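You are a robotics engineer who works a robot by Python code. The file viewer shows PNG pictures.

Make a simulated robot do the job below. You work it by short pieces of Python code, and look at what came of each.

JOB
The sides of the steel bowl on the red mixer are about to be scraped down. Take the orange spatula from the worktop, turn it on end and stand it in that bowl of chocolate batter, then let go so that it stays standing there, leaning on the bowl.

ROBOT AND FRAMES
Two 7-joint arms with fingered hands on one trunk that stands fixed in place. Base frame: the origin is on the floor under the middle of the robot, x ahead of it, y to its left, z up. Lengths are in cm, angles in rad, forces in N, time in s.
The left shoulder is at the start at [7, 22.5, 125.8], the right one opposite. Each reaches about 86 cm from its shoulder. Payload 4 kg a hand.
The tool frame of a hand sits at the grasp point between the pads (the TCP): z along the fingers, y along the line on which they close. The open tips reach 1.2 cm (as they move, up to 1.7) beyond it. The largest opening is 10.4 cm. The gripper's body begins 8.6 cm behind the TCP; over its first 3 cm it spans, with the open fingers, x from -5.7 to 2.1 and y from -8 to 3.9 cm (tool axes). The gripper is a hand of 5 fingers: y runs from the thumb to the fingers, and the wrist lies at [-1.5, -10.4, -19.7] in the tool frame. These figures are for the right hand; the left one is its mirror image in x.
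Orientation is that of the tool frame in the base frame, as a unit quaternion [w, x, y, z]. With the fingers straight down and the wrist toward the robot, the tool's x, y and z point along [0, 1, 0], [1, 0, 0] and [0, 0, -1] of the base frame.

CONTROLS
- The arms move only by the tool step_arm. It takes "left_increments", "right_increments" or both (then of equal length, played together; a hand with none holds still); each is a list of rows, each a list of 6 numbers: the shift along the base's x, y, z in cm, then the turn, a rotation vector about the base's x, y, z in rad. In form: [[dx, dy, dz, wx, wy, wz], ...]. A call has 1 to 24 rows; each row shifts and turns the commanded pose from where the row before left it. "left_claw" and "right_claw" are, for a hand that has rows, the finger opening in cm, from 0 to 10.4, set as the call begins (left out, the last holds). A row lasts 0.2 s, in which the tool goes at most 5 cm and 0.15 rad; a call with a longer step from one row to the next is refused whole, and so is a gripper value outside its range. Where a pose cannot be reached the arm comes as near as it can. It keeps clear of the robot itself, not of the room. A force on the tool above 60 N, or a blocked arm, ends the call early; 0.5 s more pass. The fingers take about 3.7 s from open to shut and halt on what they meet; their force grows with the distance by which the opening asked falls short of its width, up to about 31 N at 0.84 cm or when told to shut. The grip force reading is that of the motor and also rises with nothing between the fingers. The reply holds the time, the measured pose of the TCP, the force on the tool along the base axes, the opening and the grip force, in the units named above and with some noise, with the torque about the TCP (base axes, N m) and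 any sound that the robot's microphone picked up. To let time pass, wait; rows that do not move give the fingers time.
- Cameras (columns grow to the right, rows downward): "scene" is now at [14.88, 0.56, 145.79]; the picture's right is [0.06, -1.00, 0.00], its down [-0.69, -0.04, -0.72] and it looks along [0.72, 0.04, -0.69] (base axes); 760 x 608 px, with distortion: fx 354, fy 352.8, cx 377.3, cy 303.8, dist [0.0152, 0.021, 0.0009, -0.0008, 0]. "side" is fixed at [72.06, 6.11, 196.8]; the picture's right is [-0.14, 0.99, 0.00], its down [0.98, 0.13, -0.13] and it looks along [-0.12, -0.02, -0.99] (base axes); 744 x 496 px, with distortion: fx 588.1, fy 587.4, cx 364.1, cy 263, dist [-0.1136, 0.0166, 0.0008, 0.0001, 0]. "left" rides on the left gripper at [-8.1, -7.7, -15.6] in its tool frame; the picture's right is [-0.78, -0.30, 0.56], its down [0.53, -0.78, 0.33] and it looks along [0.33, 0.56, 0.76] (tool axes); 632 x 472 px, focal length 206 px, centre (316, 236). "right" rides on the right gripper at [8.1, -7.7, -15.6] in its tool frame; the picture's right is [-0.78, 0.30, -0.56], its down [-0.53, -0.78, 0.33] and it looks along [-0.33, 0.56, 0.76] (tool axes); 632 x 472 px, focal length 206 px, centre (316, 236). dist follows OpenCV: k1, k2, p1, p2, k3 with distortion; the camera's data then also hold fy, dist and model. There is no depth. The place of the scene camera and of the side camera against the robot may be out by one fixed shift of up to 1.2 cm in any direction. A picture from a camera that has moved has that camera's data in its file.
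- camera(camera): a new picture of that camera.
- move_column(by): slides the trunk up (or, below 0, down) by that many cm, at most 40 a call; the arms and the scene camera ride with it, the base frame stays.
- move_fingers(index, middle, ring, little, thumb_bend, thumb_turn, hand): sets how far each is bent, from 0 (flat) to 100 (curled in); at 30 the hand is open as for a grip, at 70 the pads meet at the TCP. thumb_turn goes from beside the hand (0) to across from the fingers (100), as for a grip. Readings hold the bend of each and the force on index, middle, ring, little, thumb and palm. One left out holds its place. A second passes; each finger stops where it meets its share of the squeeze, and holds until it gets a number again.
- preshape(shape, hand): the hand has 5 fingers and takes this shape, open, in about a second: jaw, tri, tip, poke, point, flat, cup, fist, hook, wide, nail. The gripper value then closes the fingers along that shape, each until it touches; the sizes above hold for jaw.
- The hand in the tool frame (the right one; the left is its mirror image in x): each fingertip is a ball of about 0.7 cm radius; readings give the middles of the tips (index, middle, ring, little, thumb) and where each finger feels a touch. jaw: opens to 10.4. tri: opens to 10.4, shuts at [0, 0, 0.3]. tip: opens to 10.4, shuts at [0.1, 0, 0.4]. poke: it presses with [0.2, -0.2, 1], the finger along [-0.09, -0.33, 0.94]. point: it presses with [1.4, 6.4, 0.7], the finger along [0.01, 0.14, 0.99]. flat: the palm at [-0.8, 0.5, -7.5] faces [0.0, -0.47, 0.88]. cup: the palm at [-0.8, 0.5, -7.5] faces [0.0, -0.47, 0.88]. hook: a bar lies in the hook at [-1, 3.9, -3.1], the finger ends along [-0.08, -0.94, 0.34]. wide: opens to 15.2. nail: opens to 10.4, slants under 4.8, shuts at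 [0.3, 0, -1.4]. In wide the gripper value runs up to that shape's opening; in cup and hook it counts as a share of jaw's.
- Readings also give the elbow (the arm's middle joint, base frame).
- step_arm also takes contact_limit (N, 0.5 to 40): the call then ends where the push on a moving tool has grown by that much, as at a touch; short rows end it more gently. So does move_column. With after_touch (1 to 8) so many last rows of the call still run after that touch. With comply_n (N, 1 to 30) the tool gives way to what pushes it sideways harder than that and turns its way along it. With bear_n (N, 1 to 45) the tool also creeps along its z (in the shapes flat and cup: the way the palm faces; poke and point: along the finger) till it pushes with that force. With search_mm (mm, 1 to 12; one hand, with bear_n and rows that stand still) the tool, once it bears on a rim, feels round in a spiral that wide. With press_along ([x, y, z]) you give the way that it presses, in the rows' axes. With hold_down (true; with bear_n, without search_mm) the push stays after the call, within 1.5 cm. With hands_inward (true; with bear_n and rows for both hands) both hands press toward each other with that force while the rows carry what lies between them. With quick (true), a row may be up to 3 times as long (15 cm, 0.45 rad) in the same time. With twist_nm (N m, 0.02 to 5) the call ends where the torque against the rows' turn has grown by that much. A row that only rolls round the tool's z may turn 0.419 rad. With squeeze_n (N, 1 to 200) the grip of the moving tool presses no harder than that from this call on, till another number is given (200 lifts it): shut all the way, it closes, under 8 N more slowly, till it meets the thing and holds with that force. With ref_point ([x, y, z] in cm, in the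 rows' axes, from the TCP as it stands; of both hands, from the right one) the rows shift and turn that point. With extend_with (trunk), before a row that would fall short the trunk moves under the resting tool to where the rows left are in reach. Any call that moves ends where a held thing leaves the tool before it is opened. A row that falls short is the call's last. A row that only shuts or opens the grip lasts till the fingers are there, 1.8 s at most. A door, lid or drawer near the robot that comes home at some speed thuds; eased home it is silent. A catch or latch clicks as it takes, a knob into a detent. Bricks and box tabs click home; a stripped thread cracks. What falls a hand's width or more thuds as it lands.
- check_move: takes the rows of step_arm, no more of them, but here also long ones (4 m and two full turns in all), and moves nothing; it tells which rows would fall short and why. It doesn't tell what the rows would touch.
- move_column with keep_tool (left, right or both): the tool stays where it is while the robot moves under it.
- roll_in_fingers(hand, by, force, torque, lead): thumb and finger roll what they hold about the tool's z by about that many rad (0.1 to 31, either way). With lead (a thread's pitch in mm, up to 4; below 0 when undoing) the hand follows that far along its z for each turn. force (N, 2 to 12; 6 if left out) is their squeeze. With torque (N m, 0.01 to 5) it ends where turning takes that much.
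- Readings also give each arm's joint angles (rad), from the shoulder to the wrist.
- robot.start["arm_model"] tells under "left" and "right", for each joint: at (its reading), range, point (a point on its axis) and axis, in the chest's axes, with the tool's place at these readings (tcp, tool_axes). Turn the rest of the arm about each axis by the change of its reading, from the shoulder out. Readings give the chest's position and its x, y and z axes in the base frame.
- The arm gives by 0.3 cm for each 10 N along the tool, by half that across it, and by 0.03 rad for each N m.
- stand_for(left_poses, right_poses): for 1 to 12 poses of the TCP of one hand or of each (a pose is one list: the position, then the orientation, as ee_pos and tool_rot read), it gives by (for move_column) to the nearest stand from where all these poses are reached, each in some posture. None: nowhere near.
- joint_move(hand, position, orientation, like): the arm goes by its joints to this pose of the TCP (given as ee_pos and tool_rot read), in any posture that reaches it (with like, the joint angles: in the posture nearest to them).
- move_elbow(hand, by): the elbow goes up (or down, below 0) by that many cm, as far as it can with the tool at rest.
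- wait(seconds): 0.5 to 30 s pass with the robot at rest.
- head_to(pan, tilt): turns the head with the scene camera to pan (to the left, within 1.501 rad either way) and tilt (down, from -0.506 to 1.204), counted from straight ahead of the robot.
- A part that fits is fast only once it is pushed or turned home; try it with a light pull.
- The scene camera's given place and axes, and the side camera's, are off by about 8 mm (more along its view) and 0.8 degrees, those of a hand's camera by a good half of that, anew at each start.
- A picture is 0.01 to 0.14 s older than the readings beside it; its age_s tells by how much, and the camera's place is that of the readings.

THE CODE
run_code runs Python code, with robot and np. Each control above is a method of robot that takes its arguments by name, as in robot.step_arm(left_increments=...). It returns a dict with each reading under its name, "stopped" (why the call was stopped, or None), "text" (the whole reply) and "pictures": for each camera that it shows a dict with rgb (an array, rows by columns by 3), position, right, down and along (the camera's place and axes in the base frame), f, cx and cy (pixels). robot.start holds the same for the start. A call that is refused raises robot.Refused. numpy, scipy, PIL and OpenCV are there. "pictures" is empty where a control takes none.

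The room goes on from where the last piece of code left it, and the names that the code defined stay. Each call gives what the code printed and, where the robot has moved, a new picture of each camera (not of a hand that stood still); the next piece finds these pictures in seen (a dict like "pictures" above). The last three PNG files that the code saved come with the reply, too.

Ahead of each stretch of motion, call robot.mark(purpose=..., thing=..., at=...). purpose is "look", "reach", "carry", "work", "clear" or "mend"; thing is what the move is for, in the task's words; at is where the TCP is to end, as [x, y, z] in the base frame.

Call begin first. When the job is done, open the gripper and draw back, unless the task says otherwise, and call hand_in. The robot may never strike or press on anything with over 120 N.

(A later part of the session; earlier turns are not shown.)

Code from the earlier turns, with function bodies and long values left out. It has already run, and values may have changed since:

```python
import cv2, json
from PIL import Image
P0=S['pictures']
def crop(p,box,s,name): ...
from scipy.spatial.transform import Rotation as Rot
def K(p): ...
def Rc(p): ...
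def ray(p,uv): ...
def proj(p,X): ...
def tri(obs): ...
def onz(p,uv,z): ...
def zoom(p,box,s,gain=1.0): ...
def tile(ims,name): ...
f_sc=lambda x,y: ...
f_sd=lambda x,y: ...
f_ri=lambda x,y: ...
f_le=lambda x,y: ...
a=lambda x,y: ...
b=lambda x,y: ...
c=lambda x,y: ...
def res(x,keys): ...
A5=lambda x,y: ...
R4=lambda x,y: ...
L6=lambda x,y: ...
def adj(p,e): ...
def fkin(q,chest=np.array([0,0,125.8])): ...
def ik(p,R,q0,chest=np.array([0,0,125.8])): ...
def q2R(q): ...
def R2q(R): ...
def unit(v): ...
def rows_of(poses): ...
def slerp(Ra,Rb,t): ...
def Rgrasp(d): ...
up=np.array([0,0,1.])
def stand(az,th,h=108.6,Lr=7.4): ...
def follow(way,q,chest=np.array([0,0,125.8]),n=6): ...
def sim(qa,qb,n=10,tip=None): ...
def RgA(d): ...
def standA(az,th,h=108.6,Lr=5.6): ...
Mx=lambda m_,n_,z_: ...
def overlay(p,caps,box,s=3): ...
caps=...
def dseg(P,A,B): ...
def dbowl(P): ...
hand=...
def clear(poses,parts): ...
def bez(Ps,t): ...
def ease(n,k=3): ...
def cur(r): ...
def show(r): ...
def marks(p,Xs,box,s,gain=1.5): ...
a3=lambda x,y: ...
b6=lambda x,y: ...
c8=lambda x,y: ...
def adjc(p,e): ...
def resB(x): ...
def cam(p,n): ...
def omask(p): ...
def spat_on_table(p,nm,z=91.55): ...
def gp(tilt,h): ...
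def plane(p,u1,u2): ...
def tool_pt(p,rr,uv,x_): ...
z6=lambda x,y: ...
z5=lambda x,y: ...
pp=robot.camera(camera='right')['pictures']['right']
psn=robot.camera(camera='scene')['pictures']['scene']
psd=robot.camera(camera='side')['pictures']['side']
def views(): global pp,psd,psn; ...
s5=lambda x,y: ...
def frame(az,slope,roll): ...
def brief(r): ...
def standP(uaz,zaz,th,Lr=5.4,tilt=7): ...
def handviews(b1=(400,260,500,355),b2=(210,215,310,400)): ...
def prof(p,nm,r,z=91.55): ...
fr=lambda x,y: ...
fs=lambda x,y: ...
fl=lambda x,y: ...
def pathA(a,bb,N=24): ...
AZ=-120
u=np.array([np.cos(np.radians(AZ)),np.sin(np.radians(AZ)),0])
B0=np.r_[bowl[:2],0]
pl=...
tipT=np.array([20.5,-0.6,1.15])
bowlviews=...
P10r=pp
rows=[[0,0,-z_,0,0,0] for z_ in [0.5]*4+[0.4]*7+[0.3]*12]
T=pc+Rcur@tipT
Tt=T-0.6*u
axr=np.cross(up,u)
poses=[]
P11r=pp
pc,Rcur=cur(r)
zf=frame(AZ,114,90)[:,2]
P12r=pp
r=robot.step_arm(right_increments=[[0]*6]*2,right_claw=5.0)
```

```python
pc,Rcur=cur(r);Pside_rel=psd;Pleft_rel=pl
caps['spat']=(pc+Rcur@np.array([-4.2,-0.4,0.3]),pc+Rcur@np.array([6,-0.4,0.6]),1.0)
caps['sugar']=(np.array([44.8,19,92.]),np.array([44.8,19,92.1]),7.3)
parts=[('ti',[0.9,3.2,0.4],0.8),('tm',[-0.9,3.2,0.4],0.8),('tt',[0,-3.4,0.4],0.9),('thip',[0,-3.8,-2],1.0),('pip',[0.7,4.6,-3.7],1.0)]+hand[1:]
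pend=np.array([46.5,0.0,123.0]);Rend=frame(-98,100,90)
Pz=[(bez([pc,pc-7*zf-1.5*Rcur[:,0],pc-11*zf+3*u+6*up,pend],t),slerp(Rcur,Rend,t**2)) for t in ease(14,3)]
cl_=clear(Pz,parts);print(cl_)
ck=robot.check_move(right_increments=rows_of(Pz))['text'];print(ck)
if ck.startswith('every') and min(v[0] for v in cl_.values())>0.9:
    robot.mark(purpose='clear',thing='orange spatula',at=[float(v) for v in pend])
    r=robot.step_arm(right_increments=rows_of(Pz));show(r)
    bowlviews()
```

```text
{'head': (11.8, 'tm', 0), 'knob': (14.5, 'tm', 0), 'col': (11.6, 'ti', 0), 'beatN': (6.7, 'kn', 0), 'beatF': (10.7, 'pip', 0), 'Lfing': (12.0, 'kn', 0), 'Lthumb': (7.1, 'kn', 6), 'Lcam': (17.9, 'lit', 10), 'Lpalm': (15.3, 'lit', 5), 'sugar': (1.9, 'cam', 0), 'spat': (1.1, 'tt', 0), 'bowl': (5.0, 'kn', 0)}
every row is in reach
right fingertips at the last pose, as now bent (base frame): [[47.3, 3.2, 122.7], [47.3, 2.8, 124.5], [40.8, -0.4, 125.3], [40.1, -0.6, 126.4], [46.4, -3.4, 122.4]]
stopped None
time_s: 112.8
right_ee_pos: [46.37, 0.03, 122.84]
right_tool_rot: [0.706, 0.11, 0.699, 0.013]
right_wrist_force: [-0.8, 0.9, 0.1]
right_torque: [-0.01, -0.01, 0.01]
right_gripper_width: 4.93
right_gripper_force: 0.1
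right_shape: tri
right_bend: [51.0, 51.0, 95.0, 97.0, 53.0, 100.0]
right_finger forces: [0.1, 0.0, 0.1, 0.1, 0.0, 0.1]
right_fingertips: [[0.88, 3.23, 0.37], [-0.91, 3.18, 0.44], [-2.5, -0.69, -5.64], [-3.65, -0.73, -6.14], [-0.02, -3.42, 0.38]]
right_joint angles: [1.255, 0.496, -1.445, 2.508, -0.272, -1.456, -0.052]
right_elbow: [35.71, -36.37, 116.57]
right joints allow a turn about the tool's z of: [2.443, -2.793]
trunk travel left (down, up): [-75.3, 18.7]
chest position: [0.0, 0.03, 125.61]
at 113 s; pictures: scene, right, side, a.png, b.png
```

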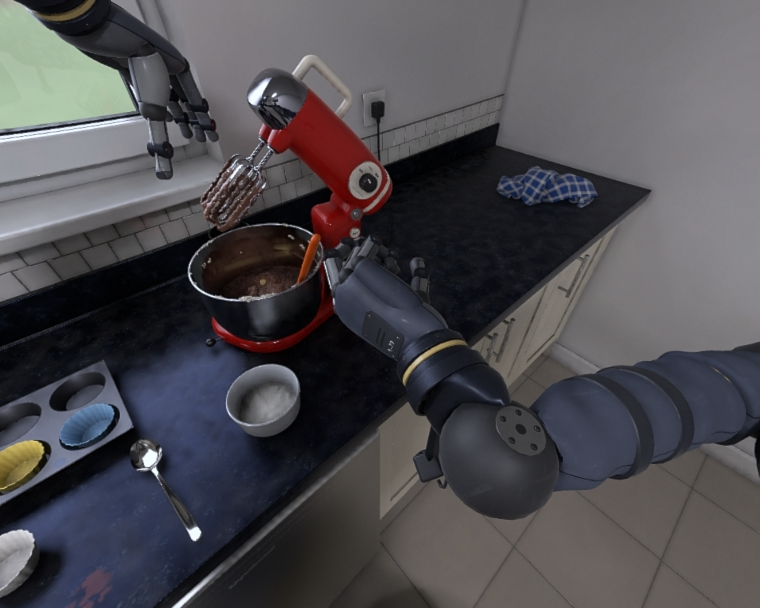

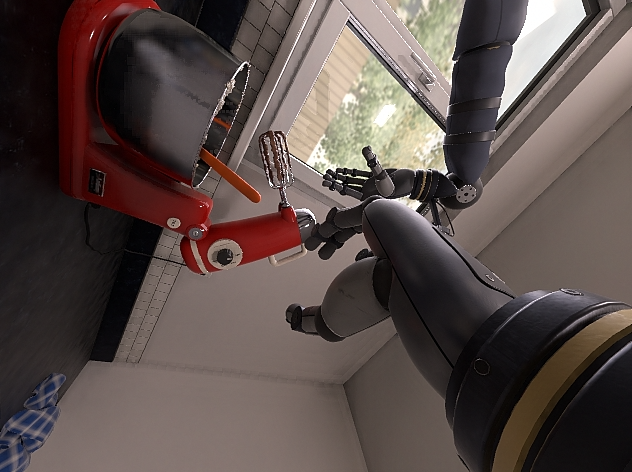

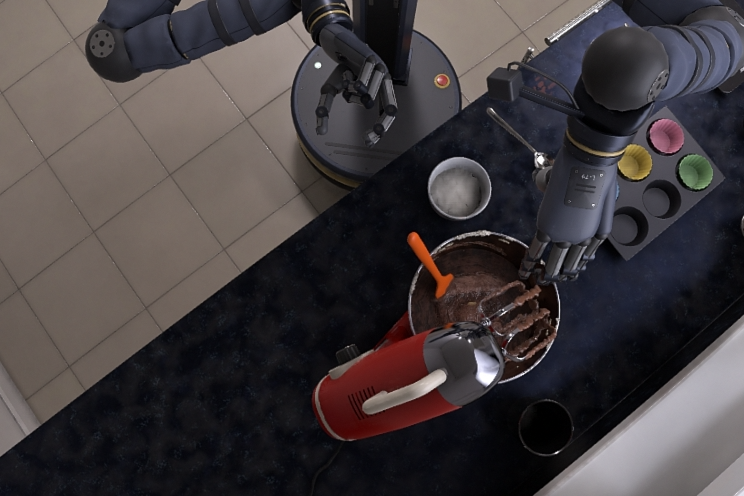

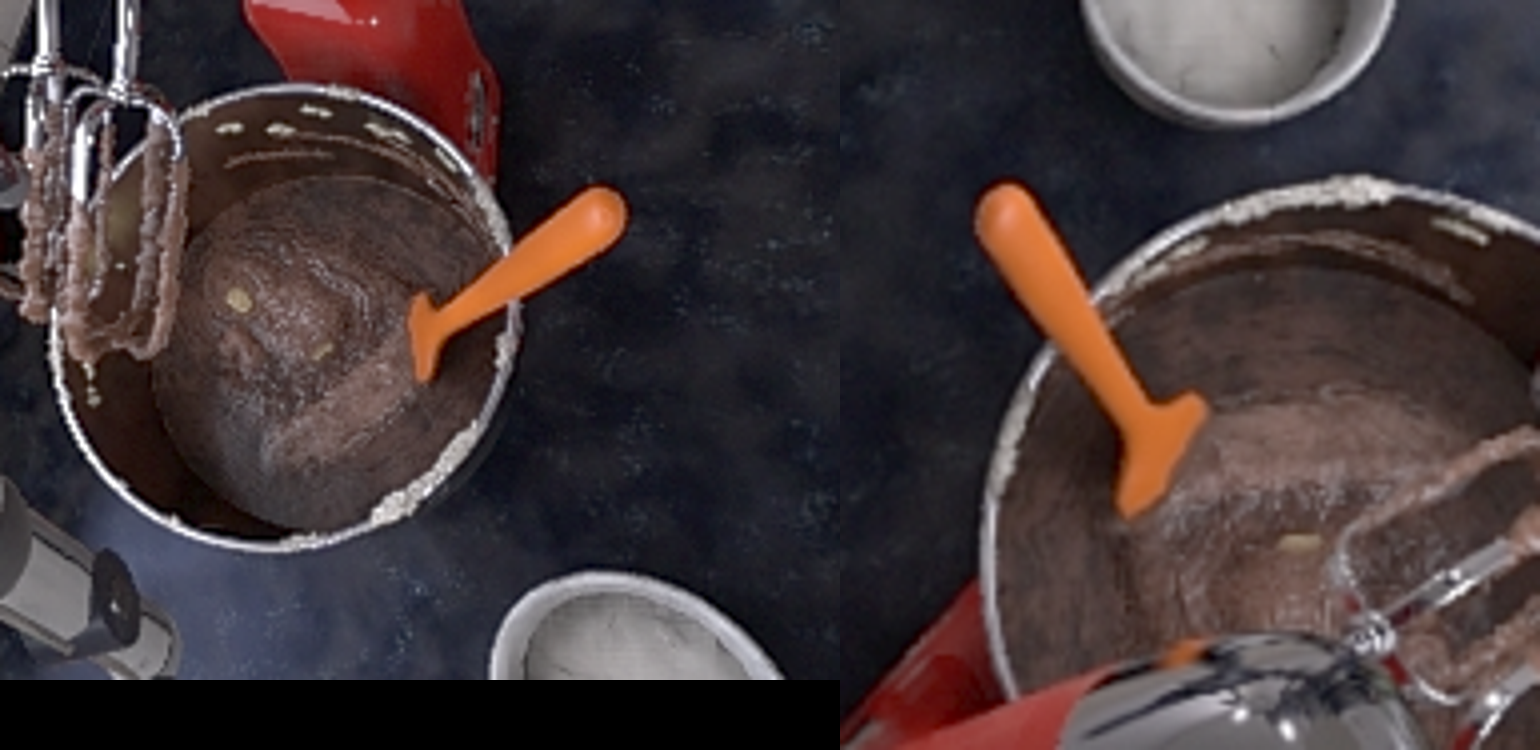

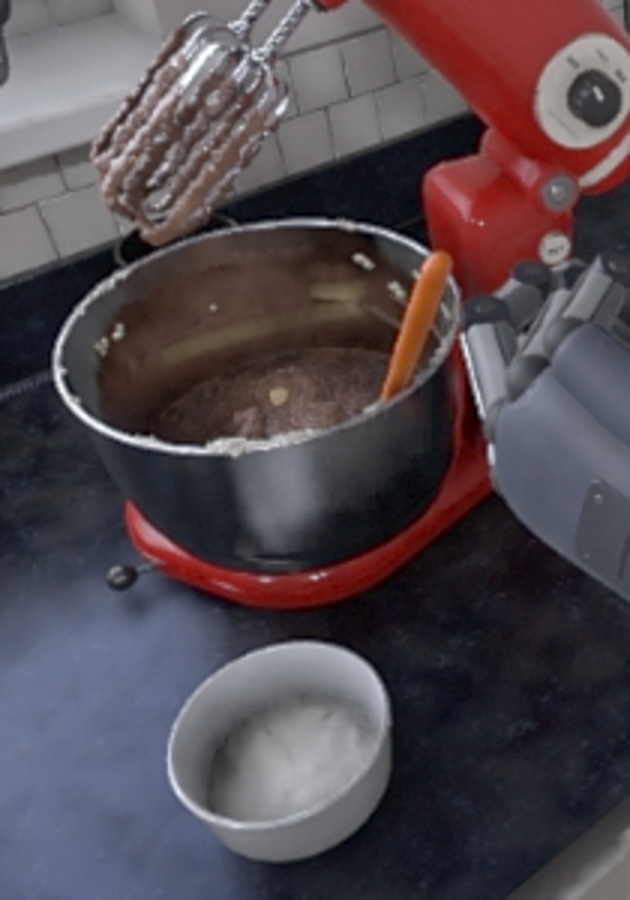

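```python
r=robot.wait(seconds=2.0)
views();pl=robot.camera(camera='left')['pictures']['left']
def cen(p):
    m=omask(p)[228:300,402:458];v,u_=np.nonzero(m);return u_.mean().round(2),v.mean().round(2),m.sum()
print('at release',cen(Pside_rel),'now',cen(psd))
cs,cl,cn=cam(psd,'side'),cam(pl,'left'),cam(psn,'scene')
top,e1=tri([(cs,(380+(1005-840)/5,195+212/5)),(cl,(305+605/4,180+212/4)),(cn,(170+438/3,150+263/3))])
mid,e2=tri([(cs,(380+(1080-840)/5,195+340/5)),(cl,(305+495/4,180+285/4)),(cn,(170+396/3,150+390/3))])
v=unit(top-mid);print(top,e1,mid,e2,'lean deg',np.degrees(np.arccos(v[2])))
df=np.abs(cv2.GaussianBlur(psd['rgb'],(5,5),0).astype(int)-cv2.GaussianBlur(P0['side']['rgb'],(5,5),0)).max(2)
Image.fromarray(np.clip(df*4,0,255).astype(np.uint8)).save('a.png')
tile([zoom(P0['scene'],(335,150,405,245),6,1.3),zoom(psn,(335,150,405,245),6,1.3)],'b.png')
```

```text
at release (np.float64(27.53), np.float64(35.46), np.int64(717)) now (np.float64(27.33), np.float64(35.13), np.int64(746))
[ 58.4   10.88 117.53] [0.14 0.14 0.09] [ 60.53  14.36 107.99] [0.25 0.59 0.46] lean deg 23.135562754960365
at 115 s; pictures: scene, side, a.png, b.png
```

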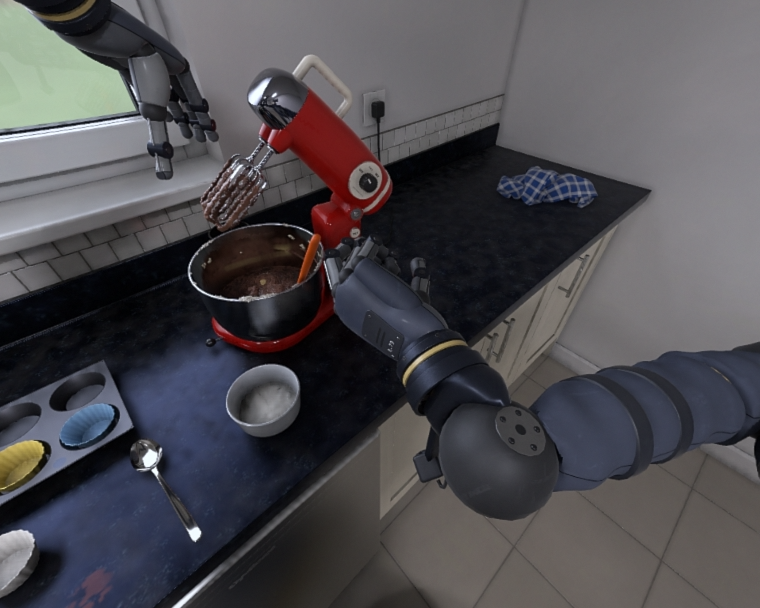

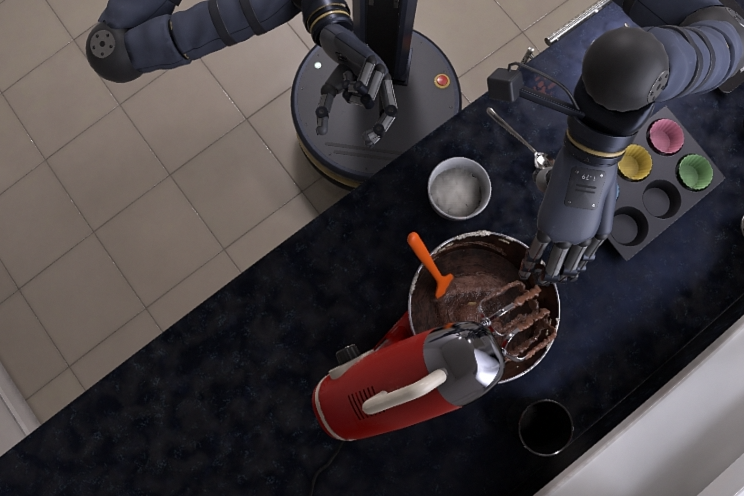

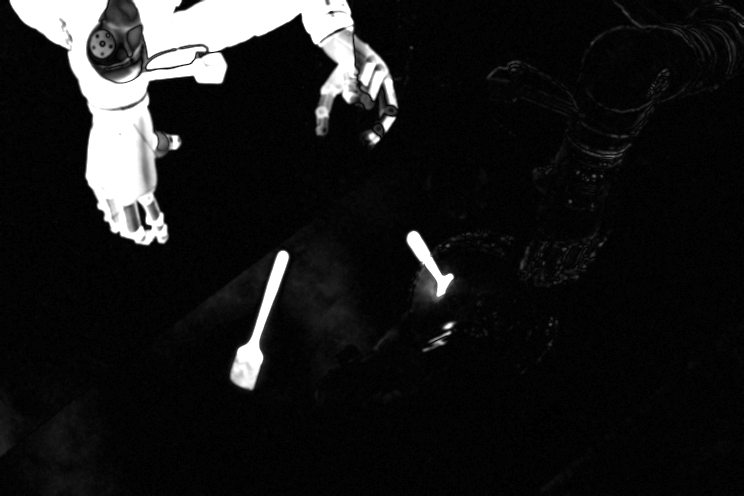

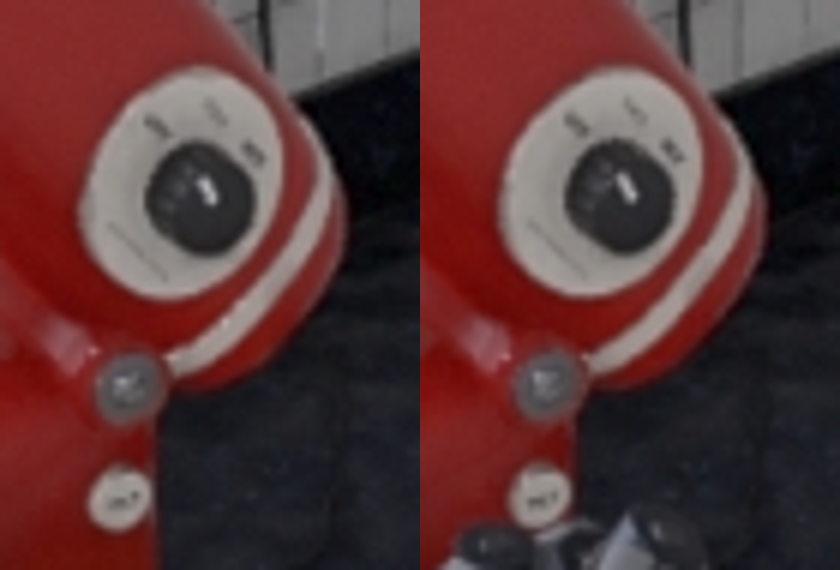

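Request:
hand_in()

```text
Handed in.
```

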